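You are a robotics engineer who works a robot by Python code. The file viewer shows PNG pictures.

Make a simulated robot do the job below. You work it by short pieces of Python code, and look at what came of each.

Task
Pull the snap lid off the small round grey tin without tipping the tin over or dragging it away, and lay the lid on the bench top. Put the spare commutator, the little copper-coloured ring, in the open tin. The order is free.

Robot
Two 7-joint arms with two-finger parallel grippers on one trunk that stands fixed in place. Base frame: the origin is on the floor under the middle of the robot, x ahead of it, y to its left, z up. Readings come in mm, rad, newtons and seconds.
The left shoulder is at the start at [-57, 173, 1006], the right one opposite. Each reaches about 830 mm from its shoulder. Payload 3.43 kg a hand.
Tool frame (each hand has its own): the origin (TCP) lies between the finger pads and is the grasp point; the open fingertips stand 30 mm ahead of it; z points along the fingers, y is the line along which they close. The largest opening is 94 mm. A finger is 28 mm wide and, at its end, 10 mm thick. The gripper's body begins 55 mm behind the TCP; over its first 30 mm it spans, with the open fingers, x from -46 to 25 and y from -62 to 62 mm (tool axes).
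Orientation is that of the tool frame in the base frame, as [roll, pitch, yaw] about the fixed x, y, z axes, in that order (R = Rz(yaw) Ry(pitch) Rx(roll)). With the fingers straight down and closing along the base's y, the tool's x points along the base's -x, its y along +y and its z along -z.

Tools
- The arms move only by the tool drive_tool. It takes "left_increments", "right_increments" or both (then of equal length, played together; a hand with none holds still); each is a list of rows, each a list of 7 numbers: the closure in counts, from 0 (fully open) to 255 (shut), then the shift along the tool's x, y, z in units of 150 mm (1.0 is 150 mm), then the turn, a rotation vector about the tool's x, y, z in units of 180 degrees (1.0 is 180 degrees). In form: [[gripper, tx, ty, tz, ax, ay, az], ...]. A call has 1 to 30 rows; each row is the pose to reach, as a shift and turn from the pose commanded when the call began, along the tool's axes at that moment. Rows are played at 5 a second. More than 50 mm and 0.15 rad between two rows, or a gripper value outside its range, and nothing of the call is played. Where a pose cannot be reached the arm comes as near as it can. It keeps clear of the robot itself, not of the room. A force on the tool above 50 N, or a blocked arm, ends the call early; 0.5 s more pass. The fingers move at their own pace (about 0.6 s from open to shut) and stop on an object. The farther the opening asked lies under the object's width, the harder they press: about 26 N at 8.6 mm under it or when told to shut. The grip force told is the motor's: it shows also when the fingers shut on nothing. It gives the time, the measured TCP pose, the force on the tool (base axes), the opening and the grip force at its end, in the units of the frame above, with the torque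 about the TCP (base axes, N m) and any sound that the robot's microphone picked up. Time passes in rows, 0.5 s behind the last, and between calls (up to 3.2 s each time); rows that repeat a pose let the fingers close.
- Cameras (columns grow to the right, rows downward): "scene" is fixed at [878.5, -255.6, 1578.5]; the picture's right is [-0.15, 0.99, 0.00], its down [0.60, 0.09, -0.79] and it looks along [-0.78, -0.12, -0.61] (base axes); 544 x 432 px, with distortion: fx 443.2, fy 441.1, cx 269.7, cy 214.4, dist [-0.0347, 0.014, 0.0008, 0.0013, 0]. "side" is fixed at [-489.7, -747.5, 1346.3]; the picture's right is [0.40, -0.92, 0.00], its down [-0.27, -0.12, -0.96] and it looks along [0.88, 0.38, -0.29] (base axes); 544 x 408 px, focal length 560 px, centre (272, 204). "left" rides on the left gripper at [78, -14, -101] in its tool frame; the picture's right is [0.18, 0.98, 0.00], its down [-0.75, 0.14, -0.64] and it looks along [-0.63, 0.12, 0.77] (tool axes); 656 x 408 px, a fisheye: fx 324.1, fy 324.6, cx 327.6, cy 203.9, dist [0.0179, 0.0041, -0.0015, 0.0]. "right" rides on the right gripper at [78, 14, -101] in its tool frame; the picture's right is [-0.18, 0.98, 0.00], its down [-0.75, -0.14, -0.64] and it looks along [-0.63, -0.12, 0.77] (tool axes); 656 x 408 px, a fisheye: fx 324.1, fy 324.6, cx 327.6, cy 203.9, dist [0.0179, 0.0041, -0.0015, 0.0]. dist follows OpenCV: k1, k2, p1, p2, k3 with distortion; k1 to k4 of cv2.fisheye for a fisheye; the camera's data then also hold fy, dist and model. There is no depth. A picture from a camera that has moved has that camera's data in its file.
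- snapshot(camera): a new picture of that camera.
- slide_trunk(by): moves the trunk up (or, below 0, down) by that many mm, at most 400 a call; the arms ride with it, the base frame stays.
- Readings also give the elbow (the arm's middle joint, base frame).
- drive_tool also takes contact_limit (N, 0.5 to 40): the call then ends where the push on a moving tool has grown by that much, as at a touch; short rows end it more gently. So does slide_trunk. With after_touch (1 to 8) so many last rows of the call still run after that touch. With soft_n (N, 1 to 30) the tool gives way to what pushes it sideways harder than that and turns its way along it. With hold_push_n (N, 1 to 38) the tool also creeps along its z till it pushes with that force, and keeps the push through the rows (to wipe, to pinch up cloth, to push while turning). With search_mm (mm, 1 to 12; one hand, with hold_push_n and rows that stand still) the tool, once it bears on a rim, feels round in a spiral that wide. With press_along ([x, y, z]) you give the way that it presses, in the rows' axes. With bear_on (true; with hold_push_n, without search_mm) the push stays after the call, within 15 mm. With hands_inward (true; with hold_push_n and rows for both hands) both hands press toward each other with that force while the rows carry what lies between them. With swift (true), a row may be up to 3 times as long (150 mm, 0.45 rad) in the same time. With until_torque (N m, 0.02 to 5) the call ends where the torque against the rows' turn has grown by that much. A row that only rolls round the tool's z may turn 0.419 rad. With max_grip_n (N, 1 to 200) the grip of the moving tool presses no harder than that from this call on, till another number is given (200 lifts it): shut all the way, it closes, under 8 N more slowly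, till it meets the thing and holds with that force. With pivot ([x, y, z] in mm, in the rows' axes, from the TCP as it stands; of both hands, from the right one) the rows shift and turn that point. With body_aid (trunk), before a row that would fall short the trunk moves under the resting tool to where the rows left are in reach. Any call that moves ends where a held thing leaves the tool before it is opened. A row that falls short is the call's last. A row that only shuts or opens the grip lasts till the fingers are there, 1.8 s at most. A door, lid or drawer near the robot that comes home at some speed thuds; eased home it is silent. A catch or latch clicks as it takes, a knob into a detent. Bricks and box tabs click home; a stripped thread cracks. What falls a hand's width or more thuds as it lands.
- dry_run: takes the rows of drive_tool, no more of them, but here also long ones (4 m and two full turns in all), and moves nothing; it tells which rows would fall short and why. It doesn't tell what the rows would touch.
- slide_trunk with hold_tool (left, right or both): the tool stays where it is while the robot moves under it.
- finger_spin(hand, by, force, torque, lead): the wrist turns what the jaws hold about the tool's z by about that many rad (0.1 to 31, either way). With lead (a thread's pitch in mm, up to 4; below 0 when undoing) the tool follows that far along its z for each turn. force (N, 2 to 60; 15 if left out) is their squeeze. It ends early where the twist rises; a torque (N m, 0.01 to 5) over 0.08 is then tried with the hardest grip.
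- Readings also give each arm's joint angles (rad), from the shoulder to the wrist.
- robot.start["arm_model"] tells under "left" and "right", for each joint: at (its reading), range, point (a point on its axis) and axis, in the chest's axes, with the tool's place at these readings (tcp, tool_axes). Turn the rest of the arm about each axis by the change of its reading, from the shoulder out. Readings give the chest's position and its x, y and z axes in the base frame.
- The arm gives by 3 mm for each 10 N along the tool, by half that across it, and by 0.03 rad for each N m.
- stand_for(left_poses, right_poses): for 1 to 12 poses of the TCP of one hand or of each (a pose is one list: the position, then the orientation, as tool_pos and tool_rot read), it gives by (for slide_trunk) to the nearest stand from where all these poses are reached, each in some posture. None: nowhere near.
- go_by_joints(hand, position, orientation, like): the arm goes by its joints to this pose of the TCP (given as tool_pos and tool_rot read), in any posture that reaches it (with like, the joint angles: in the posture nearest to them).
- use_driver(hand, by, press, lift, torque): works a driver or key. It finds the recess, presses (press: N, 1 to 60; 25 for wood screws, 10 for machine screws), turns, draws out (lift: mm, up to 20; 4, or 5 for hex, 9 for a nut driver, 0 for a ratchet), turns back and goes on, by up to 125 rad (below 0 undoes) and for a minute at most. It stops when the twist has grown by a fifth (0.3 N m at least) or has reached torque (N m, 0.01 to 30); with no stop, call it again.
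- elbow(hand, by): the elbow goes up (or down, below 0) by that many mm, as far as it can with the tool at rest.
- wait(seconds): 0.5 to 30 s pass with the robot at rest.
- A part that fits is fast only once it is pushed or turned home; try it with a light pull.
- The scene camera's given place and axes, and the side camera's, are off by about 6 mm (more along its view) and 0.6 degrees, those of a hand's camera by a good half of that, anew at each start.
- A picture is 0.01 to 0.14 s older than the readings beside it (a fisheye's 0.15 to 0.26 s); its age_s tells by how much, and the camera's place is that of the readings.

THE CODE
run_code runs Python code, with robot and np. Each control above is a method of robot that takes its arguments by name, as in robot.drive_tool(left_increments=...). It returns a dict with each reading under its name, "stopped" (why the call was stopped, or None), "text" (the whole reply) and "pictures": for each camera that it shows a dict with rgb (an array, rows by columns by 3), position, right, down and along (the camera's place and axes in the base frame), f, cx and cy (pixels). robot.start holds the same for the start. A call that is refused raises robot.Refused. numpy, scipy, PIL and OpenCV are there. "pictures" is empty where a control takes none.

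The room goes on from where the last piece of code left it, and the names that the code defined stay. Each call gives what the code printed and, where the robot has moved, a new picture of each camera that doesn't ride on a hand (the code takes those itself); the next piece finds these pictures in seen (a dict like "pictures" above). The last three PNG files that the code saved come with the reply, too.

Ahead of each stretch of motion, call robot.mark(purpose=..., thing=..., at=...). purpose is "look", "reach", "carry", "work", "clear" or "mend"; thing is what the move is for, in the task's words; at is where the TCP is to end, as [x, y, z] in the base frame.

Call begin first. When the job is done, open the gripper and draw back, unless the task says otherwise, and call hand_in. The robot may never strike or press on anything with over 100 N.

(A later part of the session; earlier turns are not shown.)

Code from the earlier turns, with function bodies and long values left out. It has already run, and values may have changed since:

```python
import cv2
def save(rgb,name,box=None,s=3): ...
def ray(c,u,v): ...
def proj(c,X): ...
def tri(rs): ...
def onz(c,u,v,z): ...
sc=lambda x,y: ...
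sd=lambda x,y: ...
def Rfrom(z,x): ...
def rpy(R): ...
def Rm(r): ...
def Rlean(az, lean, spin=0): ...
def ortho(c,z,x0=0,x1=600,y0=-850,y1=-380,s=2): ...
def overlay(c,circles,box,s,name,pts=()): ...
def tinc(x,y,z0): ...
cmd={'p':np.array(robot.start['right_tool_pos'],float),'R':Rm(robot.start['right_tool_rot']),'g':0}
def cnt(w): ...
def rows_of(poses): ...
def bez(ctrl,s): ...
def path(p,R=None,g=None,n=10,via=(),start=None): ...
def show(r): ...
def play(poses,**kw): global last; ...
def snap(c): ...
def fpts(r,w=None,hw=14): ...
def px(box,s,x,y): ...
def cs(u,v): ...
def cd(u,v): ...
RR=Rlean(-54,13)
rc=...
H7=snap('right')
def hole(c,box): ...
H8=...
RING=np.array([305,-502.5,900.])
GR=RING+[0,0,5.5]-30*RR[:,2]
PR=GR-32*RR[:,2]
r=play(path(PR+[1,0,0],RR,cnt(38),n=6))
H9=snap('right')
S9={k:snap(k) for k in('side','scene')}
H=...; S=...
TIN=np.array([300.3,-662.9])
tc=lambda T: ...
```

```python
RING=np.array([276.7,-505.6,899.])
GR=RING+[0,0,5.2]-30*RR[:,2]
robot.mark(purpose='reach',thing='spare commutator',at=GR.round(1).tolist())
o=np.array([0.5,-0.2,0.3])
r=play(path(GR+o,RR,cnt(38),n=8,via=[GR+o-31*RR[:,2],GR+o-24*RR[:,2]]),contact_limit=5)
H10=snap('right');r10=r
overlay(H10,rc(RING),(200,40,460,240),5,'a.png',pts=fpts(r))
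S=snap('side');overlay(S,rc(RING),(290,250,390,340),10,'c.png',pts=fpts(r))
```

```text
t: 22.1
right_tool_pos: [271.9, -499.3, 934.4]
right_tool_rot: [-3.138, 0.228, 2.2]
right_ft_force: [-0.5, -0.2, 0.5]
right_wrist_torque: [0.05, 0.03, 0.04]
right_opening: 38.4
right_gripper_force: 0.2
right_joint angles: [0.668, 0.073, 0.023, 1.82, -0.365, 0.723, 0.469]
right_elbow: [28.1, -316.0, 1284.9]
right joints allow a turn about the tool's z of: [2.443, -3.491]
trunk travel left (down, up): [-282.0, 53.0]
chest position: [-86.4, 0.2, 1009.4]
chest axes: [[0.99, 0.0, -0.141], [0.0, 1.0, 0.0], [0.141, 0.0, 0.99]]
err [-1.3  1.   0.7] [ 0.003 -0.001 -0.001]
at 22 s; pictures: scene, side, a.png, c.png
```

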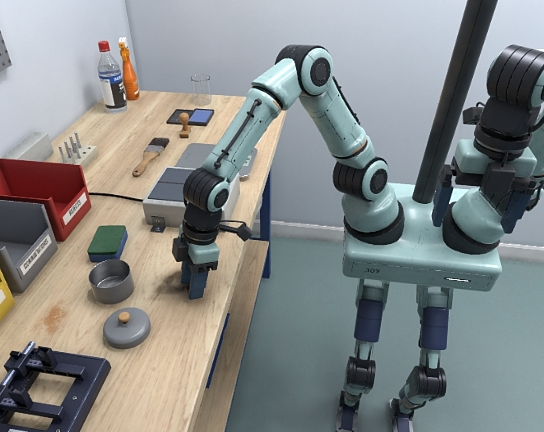

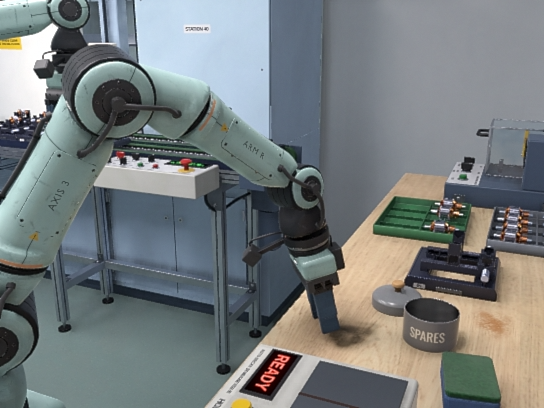

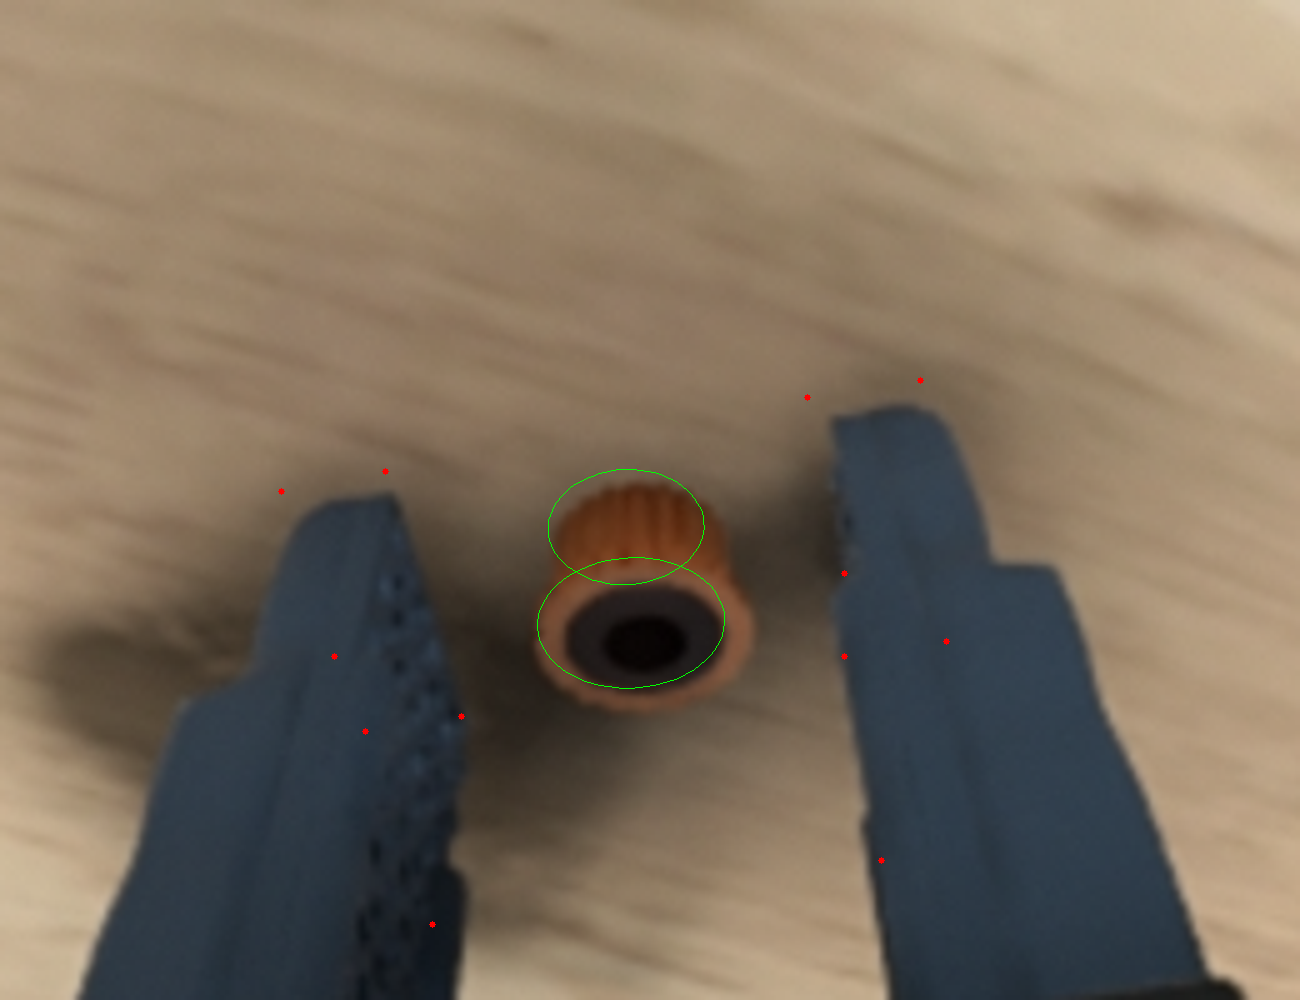

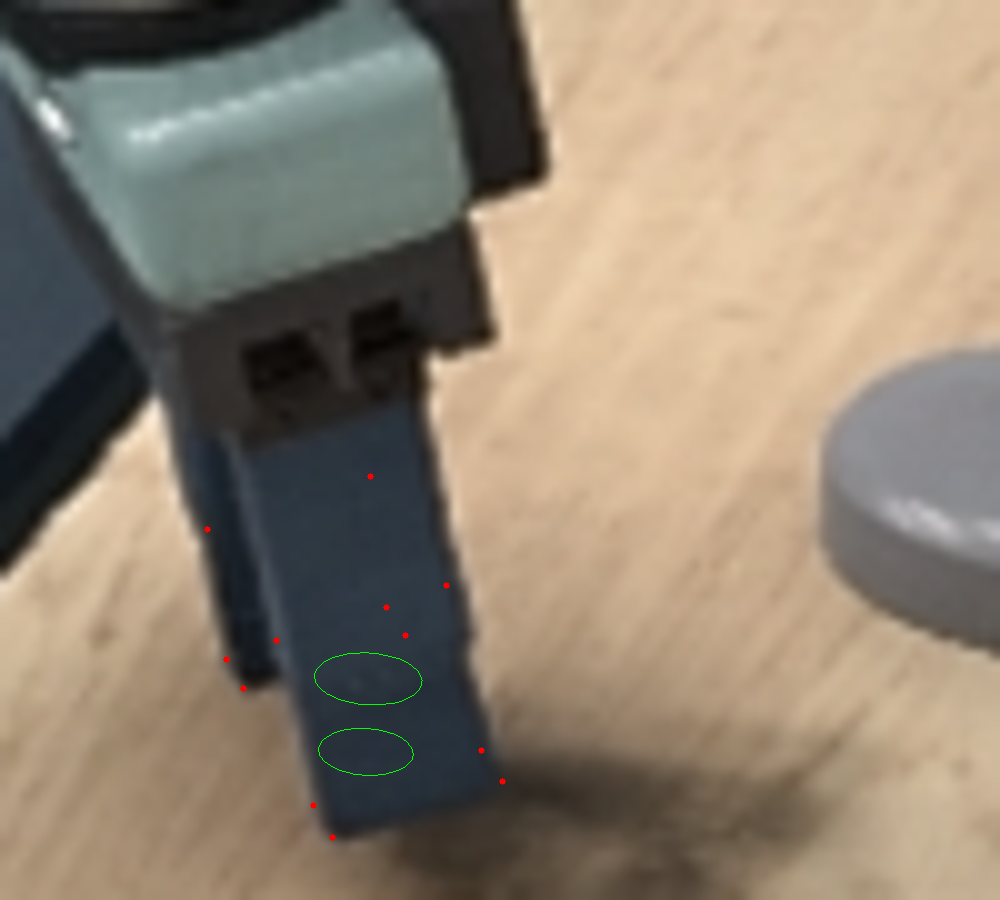

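```python
p=cmd['p']-[0,0,0.6]
r=play([(p,RR,cnt(26)),(p,RR,cnt(17)),(p,RR,255)])
PRG=np.array(r['right_tool_pos'])
H11=snap('right')
overlay(H11,[],(200,40,460,240),5,'a.png')
h=np.array([np.cos(np.radians(-54)),np.sin(np.radians(-54)),0])
tipT=np.r_[TIN,907]+6*h
PT=tipT-30*RR[:,2]
PA=PT-60*RR[:,2]+3*h
p0=cmd['p'].copy()
ps=path(PA,RR,255,n=14,via=[p0+[0,0,70],p0+[5,-30,85],PA-25*RR[:,2]])
for p,_,_ in ps:
    t=p+30*RR[:,2];print(t.round(0),round(np.linalg.norm(t[:2]-TIN)))
print(robot.dry_run(right_increments=rows_of(ps+[(PT,RR,255)]))['text'])
```

```text
t: 23.8
right_tool_pos: [274.2, -498.8, 932.5]
right_tool_rot: [3.14, 0.224, 2.2]
right_ft_force: [0.1, 0.5, 0.4]
right_mean force: [-0.07, -0.35, 0.03]
right_wrist_torque: [-0.01, -0.01, 0.03]
right_opening: 17.5
right_gripper_force: 25.9
right_joint angles: [0.672, 0.079, 0.021, 1.817, -0.356, 0.726, 0.459]
right_elbow: [30.5, -319.7, 1285.3]
right joints allow a turn about the tool's z of: [2.443, -3.491]
trunk travel left (down, up): [-282.0, 53.0]
chest position: [-86.4, 0.2, 1009.4]
chest axes: [[0.99, 0.0, -0.141], [0.0, 1.0, 0.0], [0.141, 0.0, 0.99]]
err [ 1.   1.5 -0.6] [-0.002  0.003 -0.001]
[ 277. -506.  910.] 159
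[ 277. -507.  920.] 158
[ 278. -509.  933.] 156
[ 278. -515.  948.] 150
[ 280. -526.  962.] 138
[ 282. -543.  972.] 122
[ 284. -562.  978.] 102
[ 287. -582.  981.] 82
[ 289. -601.  982.] 63
[ 291. -619.  981.] 45
[ 293. -635.  979.] 29
[ 295. -648.  975.] 16
[ 297. -656.  970.] 8
[ 298. -659.  965.] 4
every row is in reach
at 24 s; pictures: scene, side, a.png
```

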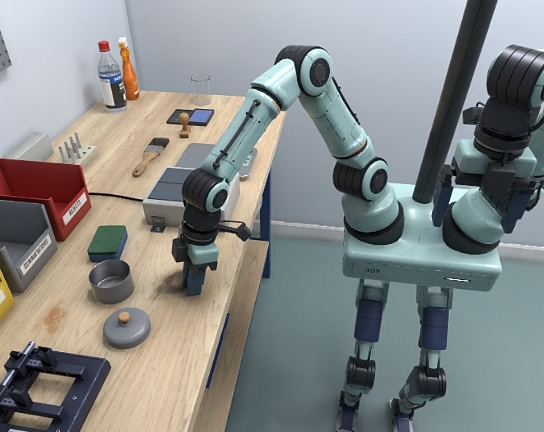

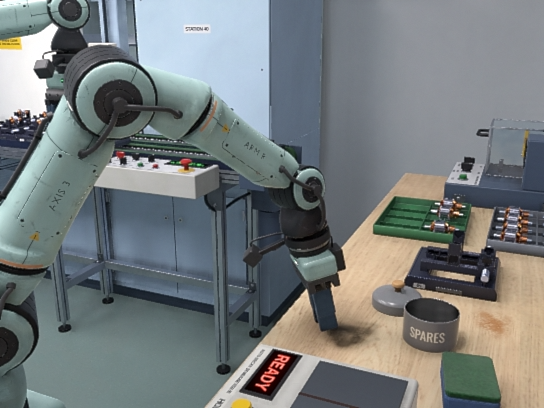

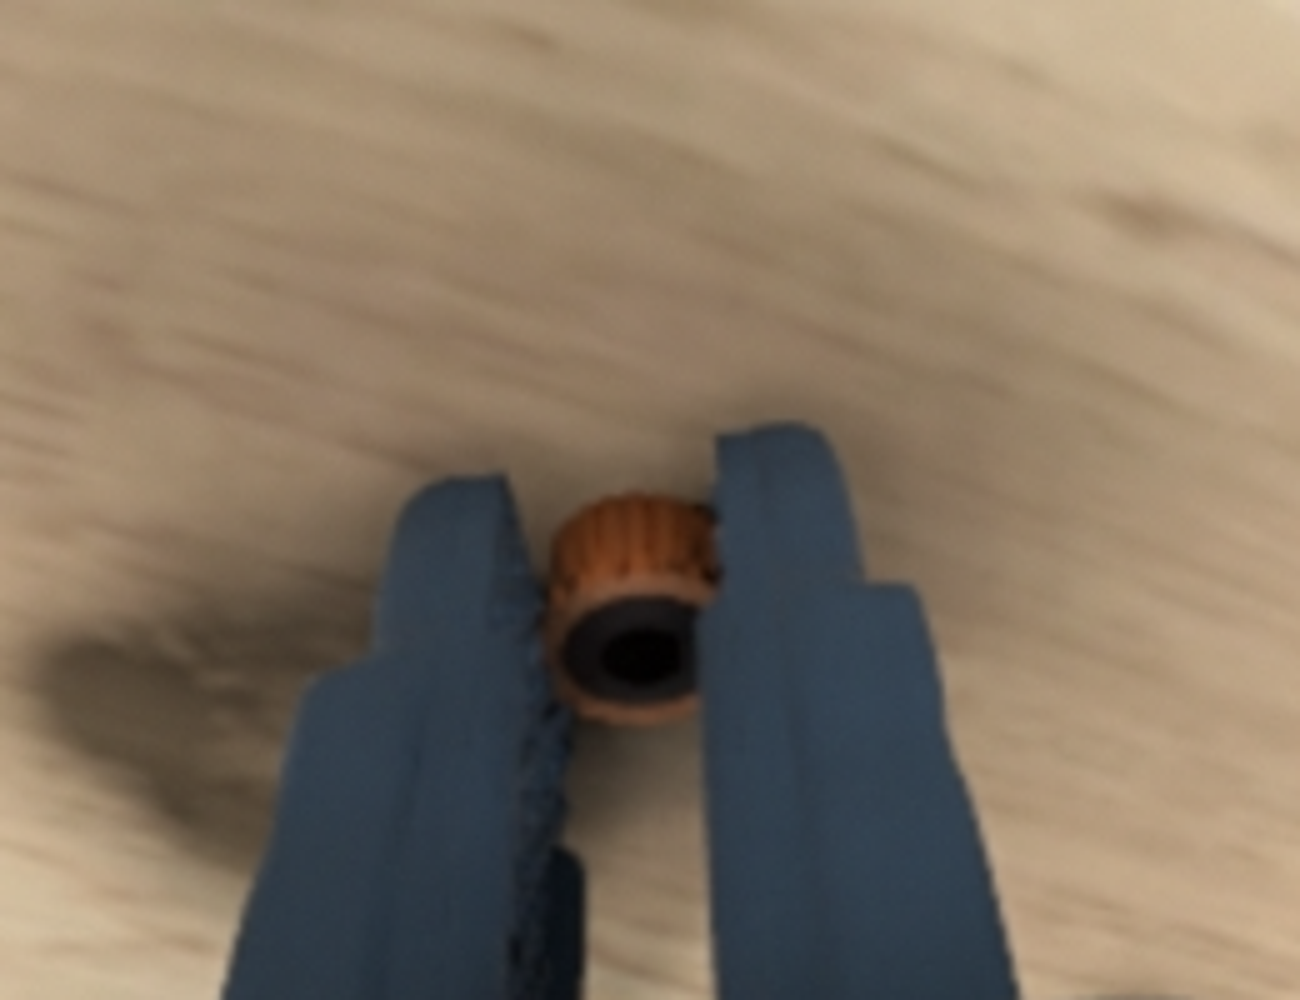

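```python
robot.mark(purpose='carry',thing='spare commutator',at=PT.round(1).tolist())
r=play(ps)
tc=lambda T:[(T[0],T[1],899,40),(T[0],T[1],949,40)]
H12=snap('right');r12=r
overlay(H12,tc(TIN),(200,0,460,240),5,'a.png',pts=fpts(r))
S=snap('side');overlay(S,tc(TIN),(385,255,480,365),9,'c.png',pts=fpts(r))
S=snap('scene');overlay(S,tc(TIN),(70,220,160,320),9,'b.png',pts=fpts(r))
```

```text
t: 27.1
right_tool_pos: [293.1, -652.9, 994.0]
right_tool_rot: [3.14, 0.224, 2.2]
right_ft_force: [0.4, 0.5, 0.0]
right_wrist_torque: [0.01, 0.01, 0.01]
right_opening: 17.5
right_gripper_force: 25.6
right_joint angles: [0.829, 0.407, -0.045, 0.984, -0.106, 1.168, 0.054]
right_elbow: [80.9, -383.5, 1214.2]
right joints allow a turn about the tool's z of: [3.142, -3.316]
trunk travel left (down, up): [-282.0, 53.0]
chest position: [-86.4, 0.2, 1009.4]
chest axes: [[0.99, 0.0, -0.1409], [0.0, 1.0, -0.0001], [0.1409, 0.0001, 0.99]]
err [-0.6  0.9 -0.7] [-0.002  0.003 -0.001]
at 27 s; pictures: scene, side, a.png, c.png, b.png
```

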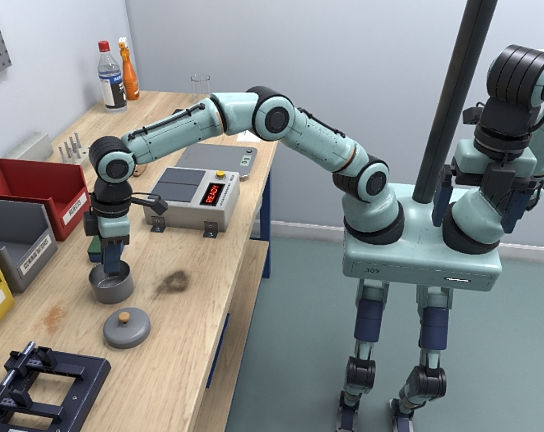

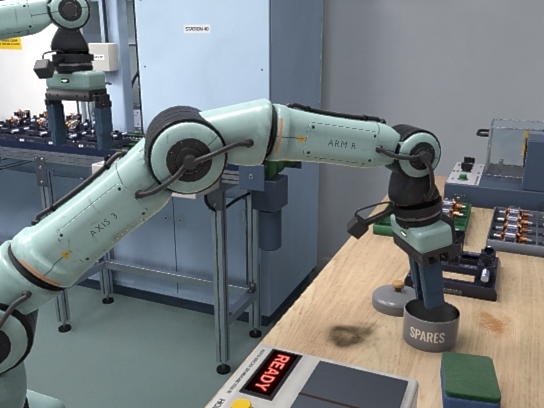

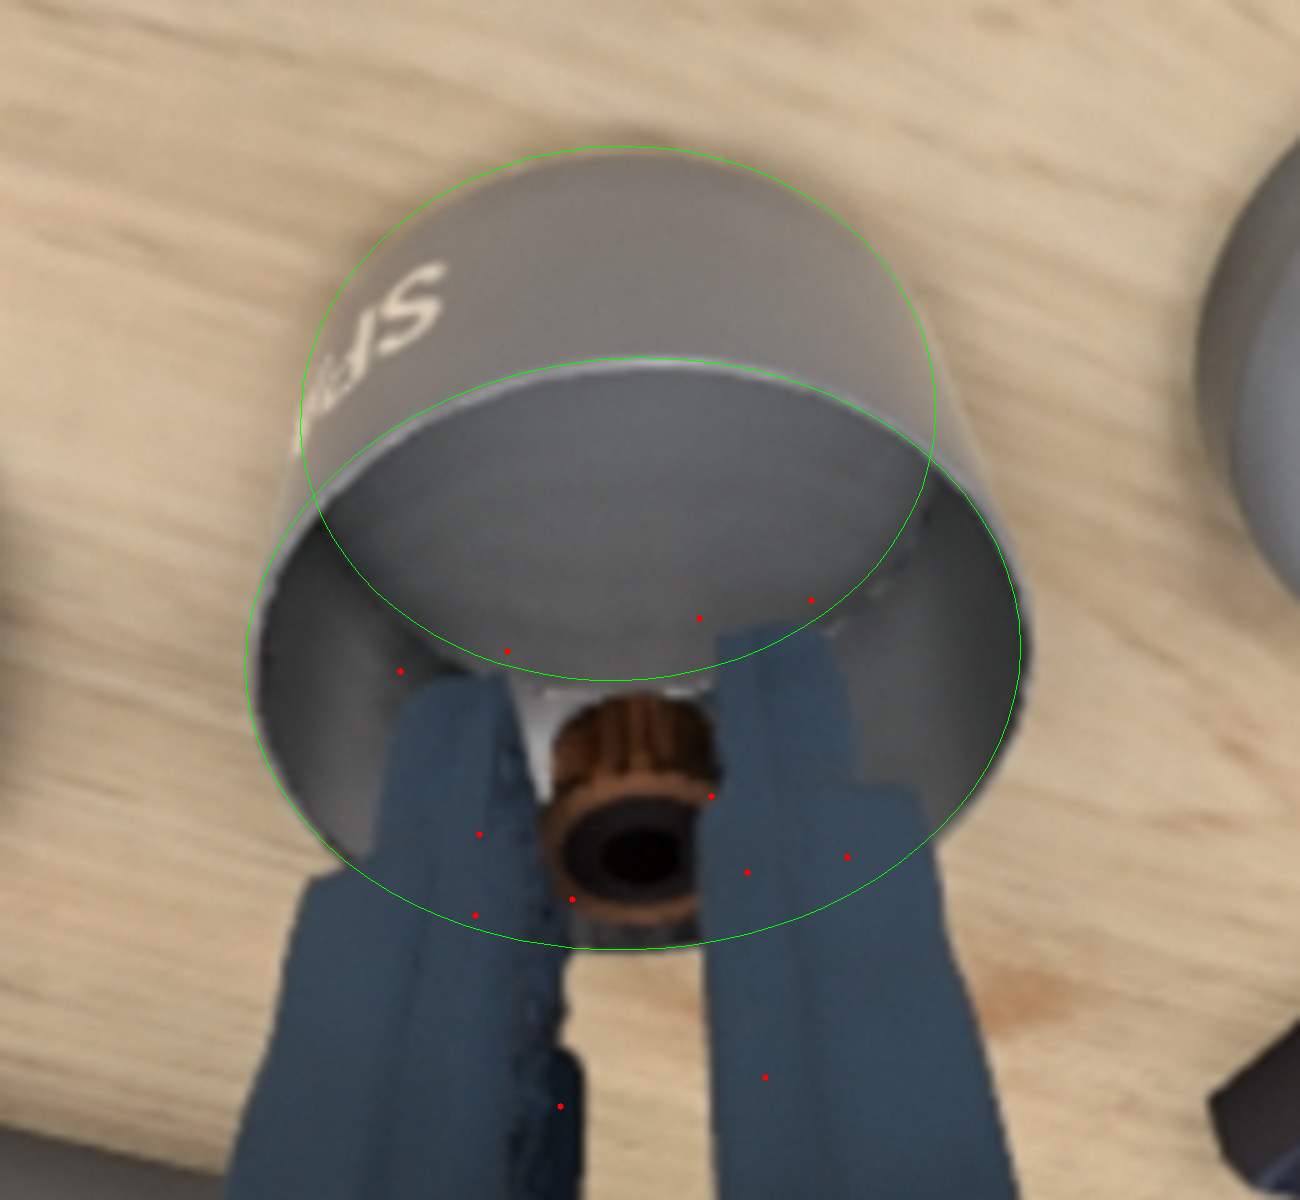

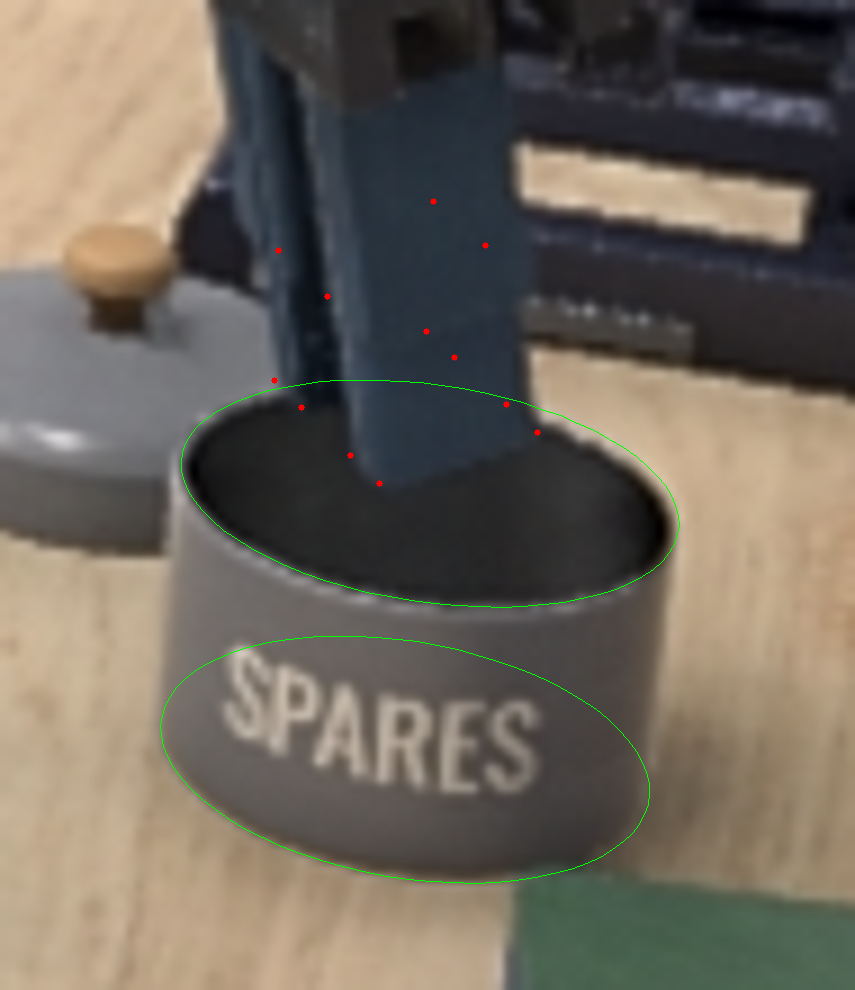

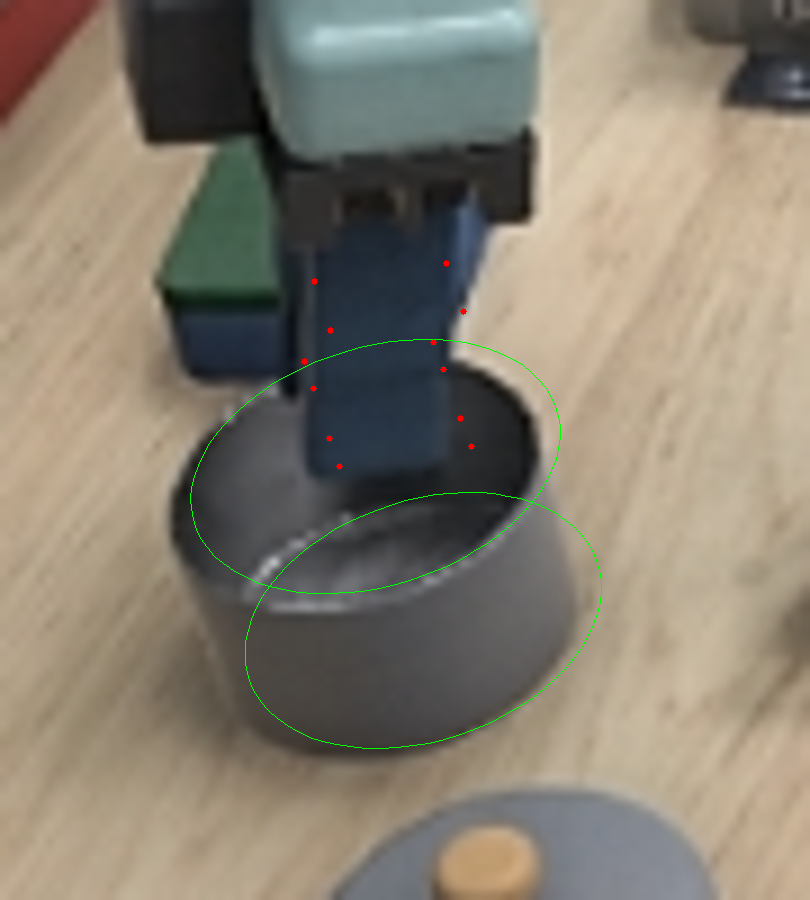

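```python
o=np.array([0.3,-0.6,0])
pm=PT+o+[0,0,6]
ps=path(pm,RR,255,n=8)+[(pm-[0,0,k],RR,255) for k in (1.5,3,4.5,6,7.5,9,10.5,12)]
r=play(ps,contact_limit=3)
H13=snap('right');r13=r
overlay(H13,tc(TIN),(180,20,480,300),4,'a.png',pts=fpts(r))
S=snap('side');overlay(S,[],(385,255,480,365),9,'c.png')
print(PRG)
```

```text
t: 31.2
right_tool_pos: [300.1, -662.4, 936.2]
right_tool_rot: [3.14, 0.224, 2.2]
right_ft_force: [0.2, -0.7, 0.1]
right_wrist_torque: [0.03, 0.01, -0.01]
right_opening: 17.5
right_gripper_force: 26.2
right_joint angles: [0.88, 0.485, 0.016, 1.031, -0.141, 1.044, 0.073]
right_elbow: [90.2, -395.8, 1193.8]
right joints allow a turn about the tool's z of: [3.142, -3.316]
trunk travel left (down, up): [-283.0, 53.0]
chest position: [-86.3, 0.3, 1009.7]
chest axes: [[0.9901, 0.0, -0.1407], [0.0, 1.0, -0.0001], [0.1407, 0.0001, 0.9901]]
stopped in row 15 (right hand): the force on the tool changed by as much as was asked; the commanded pose now lies on the row's line, as far along as the tool got
err [-0.1  0.5  6. ] [-0.002  0.003 -0.001]
[ 274.2 -498.8  932.5]
at 31 s; pictures: scene, side, a.png, c.png
```

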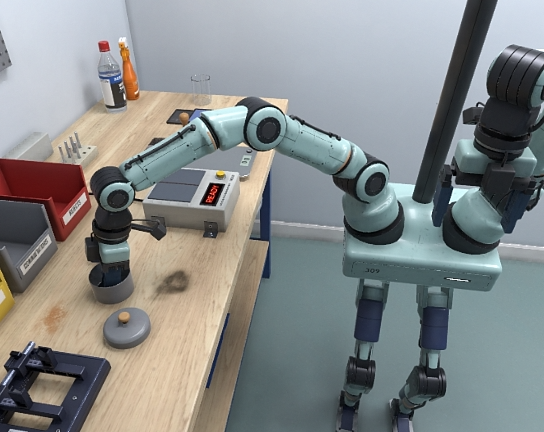

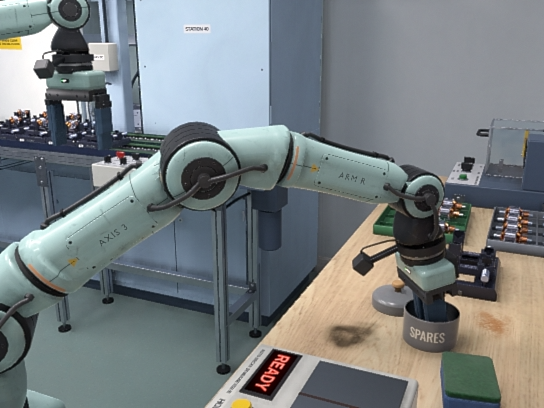

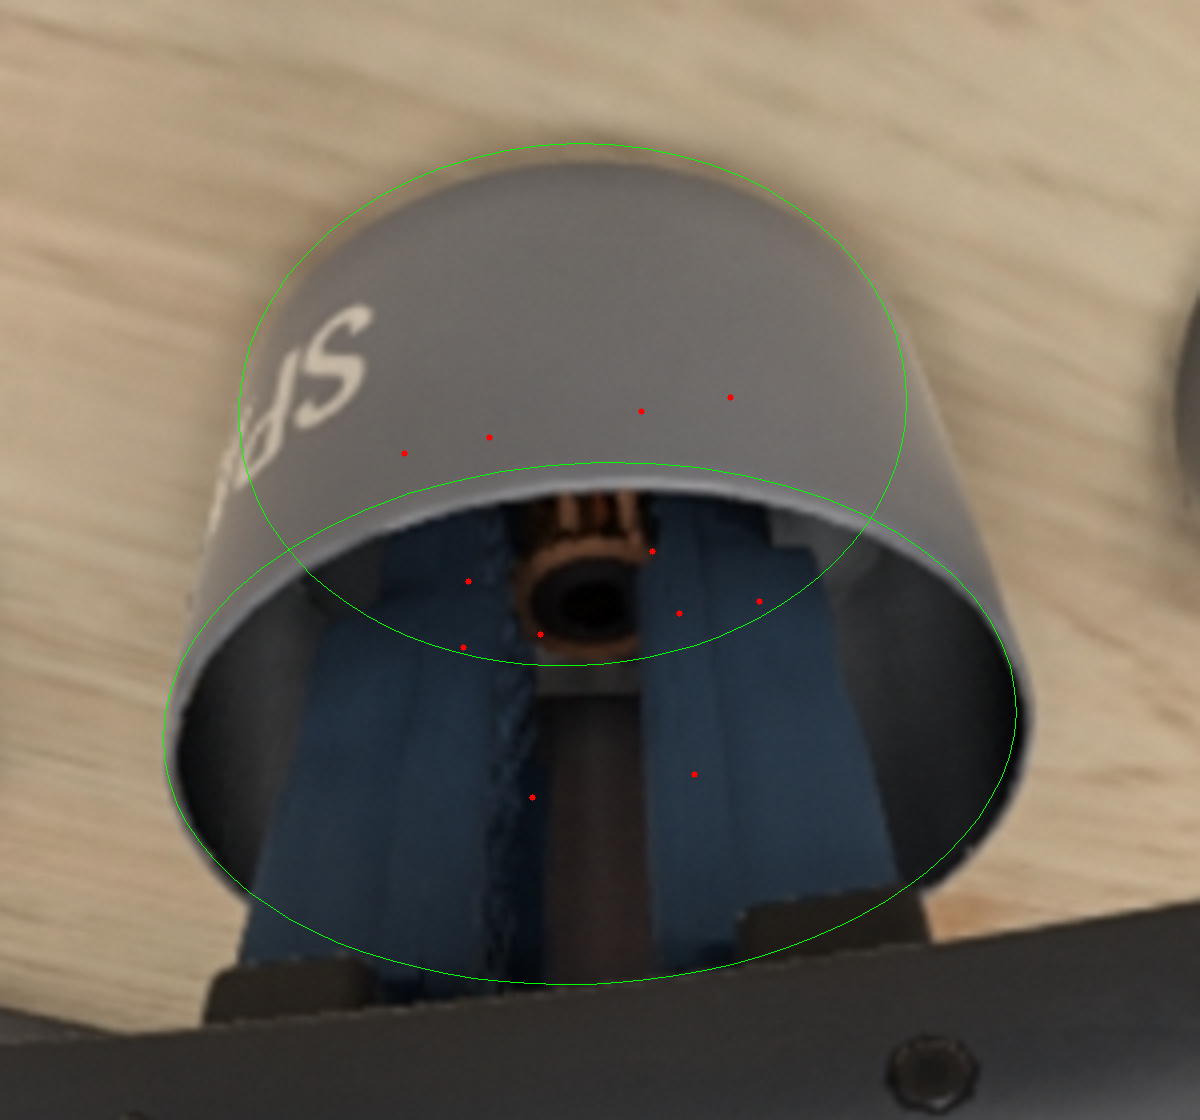

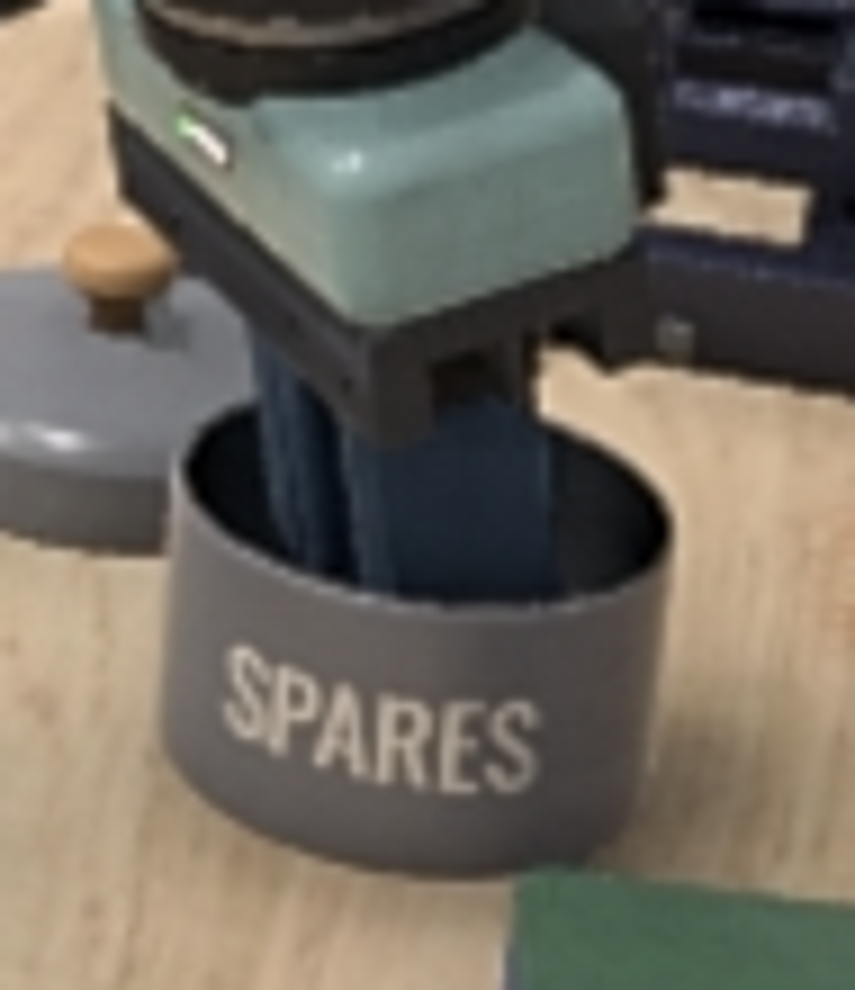

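```python
p0=cmd['p'].copy();R0=cmd['R'];g=cnt(24)
end=p0+[0,0,150]-70*h
ps=[(p0,R0,g)]+path(end,RR,g,n=12,via=[p0+[0,0,70]-2*h,p0+[0,0,125]-6*h],start=dict(p=p0,R=R0,g=g))
ps=[(p,R,g if p[2]-p0[2]<75 else cnt(24+70*min(1,(p[2]-p0[2]-75)/70))) for p,R,_ in ps]
for p,_,gg in ps: print(round(p[2]-p0[2]),round((p-p0)@h,1),round(gg))
dr=robot.dry_run(right_increments=rows_of(ps));print(dr['text'])
if 'every row is in reach' in dr['text']:
    robot.mark(purpose='clear',thing='spare commutator',at=end.round(1).tolist())
    r=play(ps)
    H14=snap('right');overlay(H14,[],(0,0,656,408),2,'a.png')
    S=snap('side');overlay(S,tc(TIN),(350,255,480,365),8,'c.png')
    S=snap('scene');overlay(S,[],(70,230,200,360),8,'b.png')
```

```text
0 0.0 190
6 -0.2 190
17 -0.6 190
32 -1.3 190
49 -2.8 190
69 -5.5 190
88 -10.5 154
107 -18.4 104
123 -29.4 61
135 -42.1 28
143 -54.3 6
148 -64.1 0
150 -70.0 0
every row is in reach
t: 34.2
right_tool_pos: [258.3, -606.6, 1085.6]
right_tool_rot: [-3.14, 0.229, 2.199]
right_ft_force: [-0.3, 0.1, 0.3]
right_wrist_torque: [-0.02, -0.02, -0.01]
right_opening: 91.5
right_gripper_force: 0.0
right_joint angles: [0.824, 0.154, 0.007, 1.122, -0.15, 1.285, 0.087]
right_elbow: [38.8, -339.1, 1270.5]
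right joints allow a turn about the tool's z of: [2.967, -3.142]
trunk travel left (down, up): [-283.0, 53.0]
chest position: [-86.3, 0.3, 1009.7]
chest axes: [[0.9901, 0.0, -0.1406], [0.0, 1.0, -0.0001], [0.1406, 0.0001, 0.9901]]
err [-0.7 -0.8 -0.6] [ 0.002 -0.002  0.   ]
at 34 s; pictures: scene, side, a.png, c.png, b.png
```

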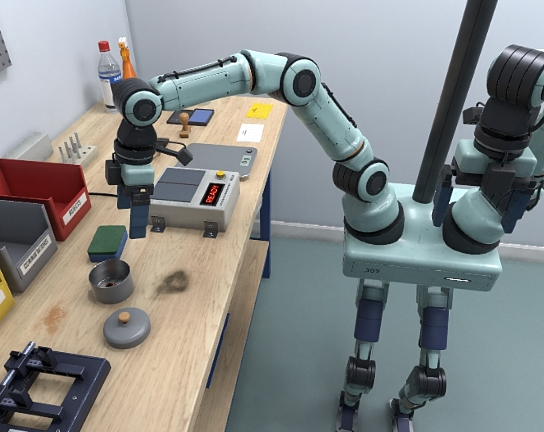

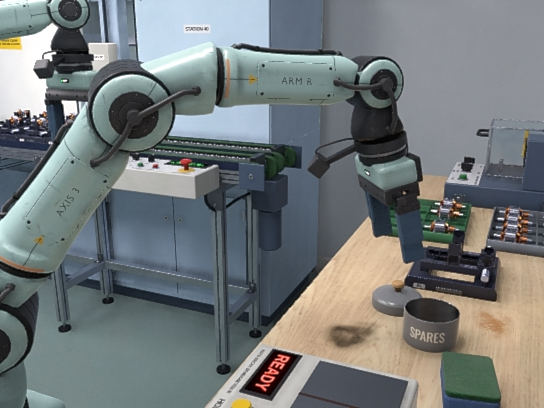

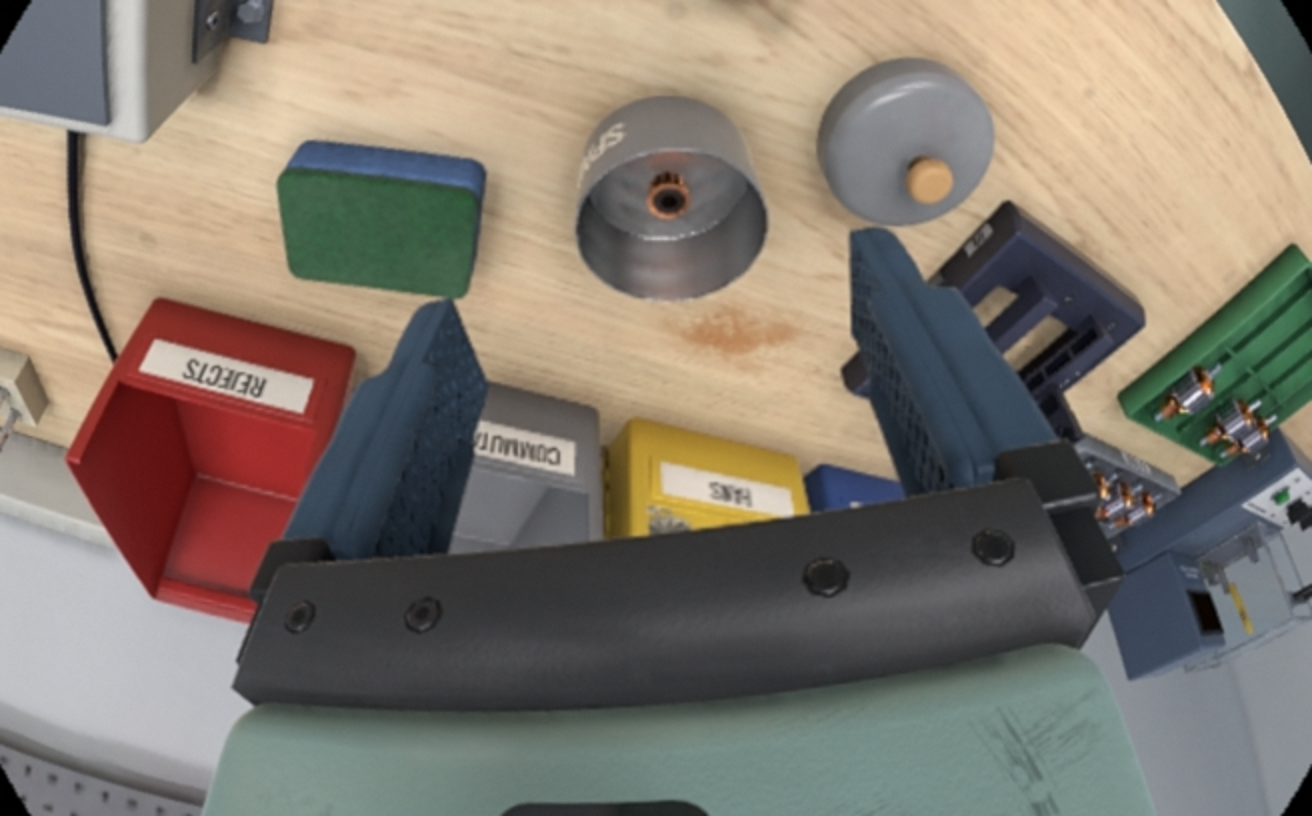

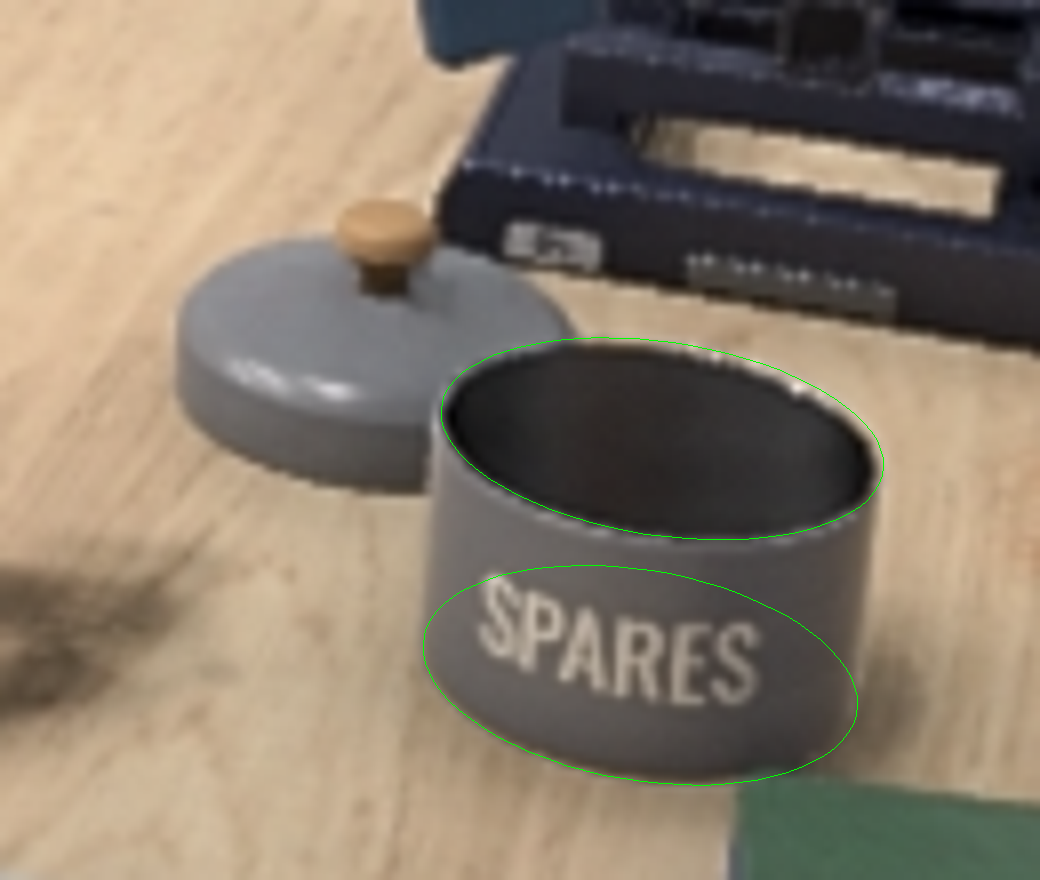

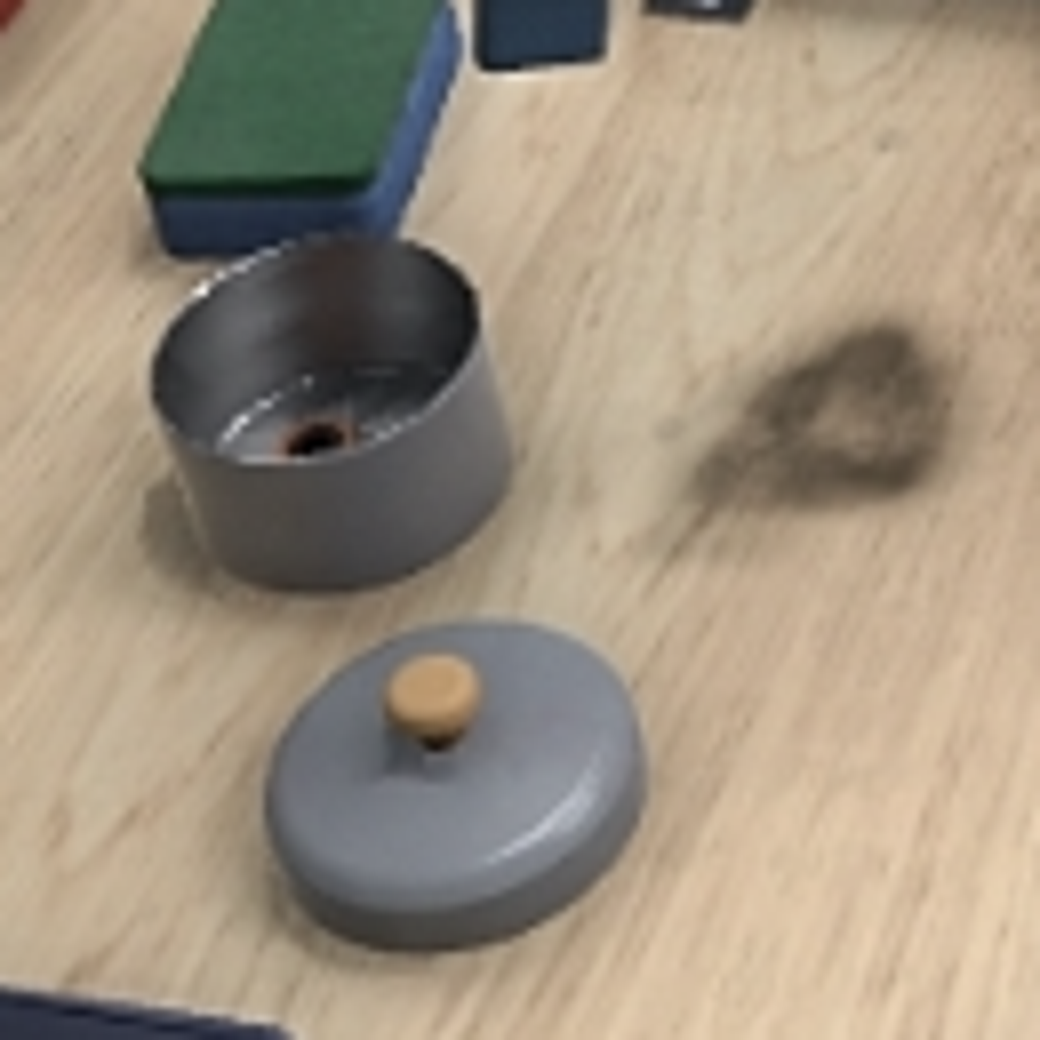

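Request:
hand_in()

```text
Handed in.
```

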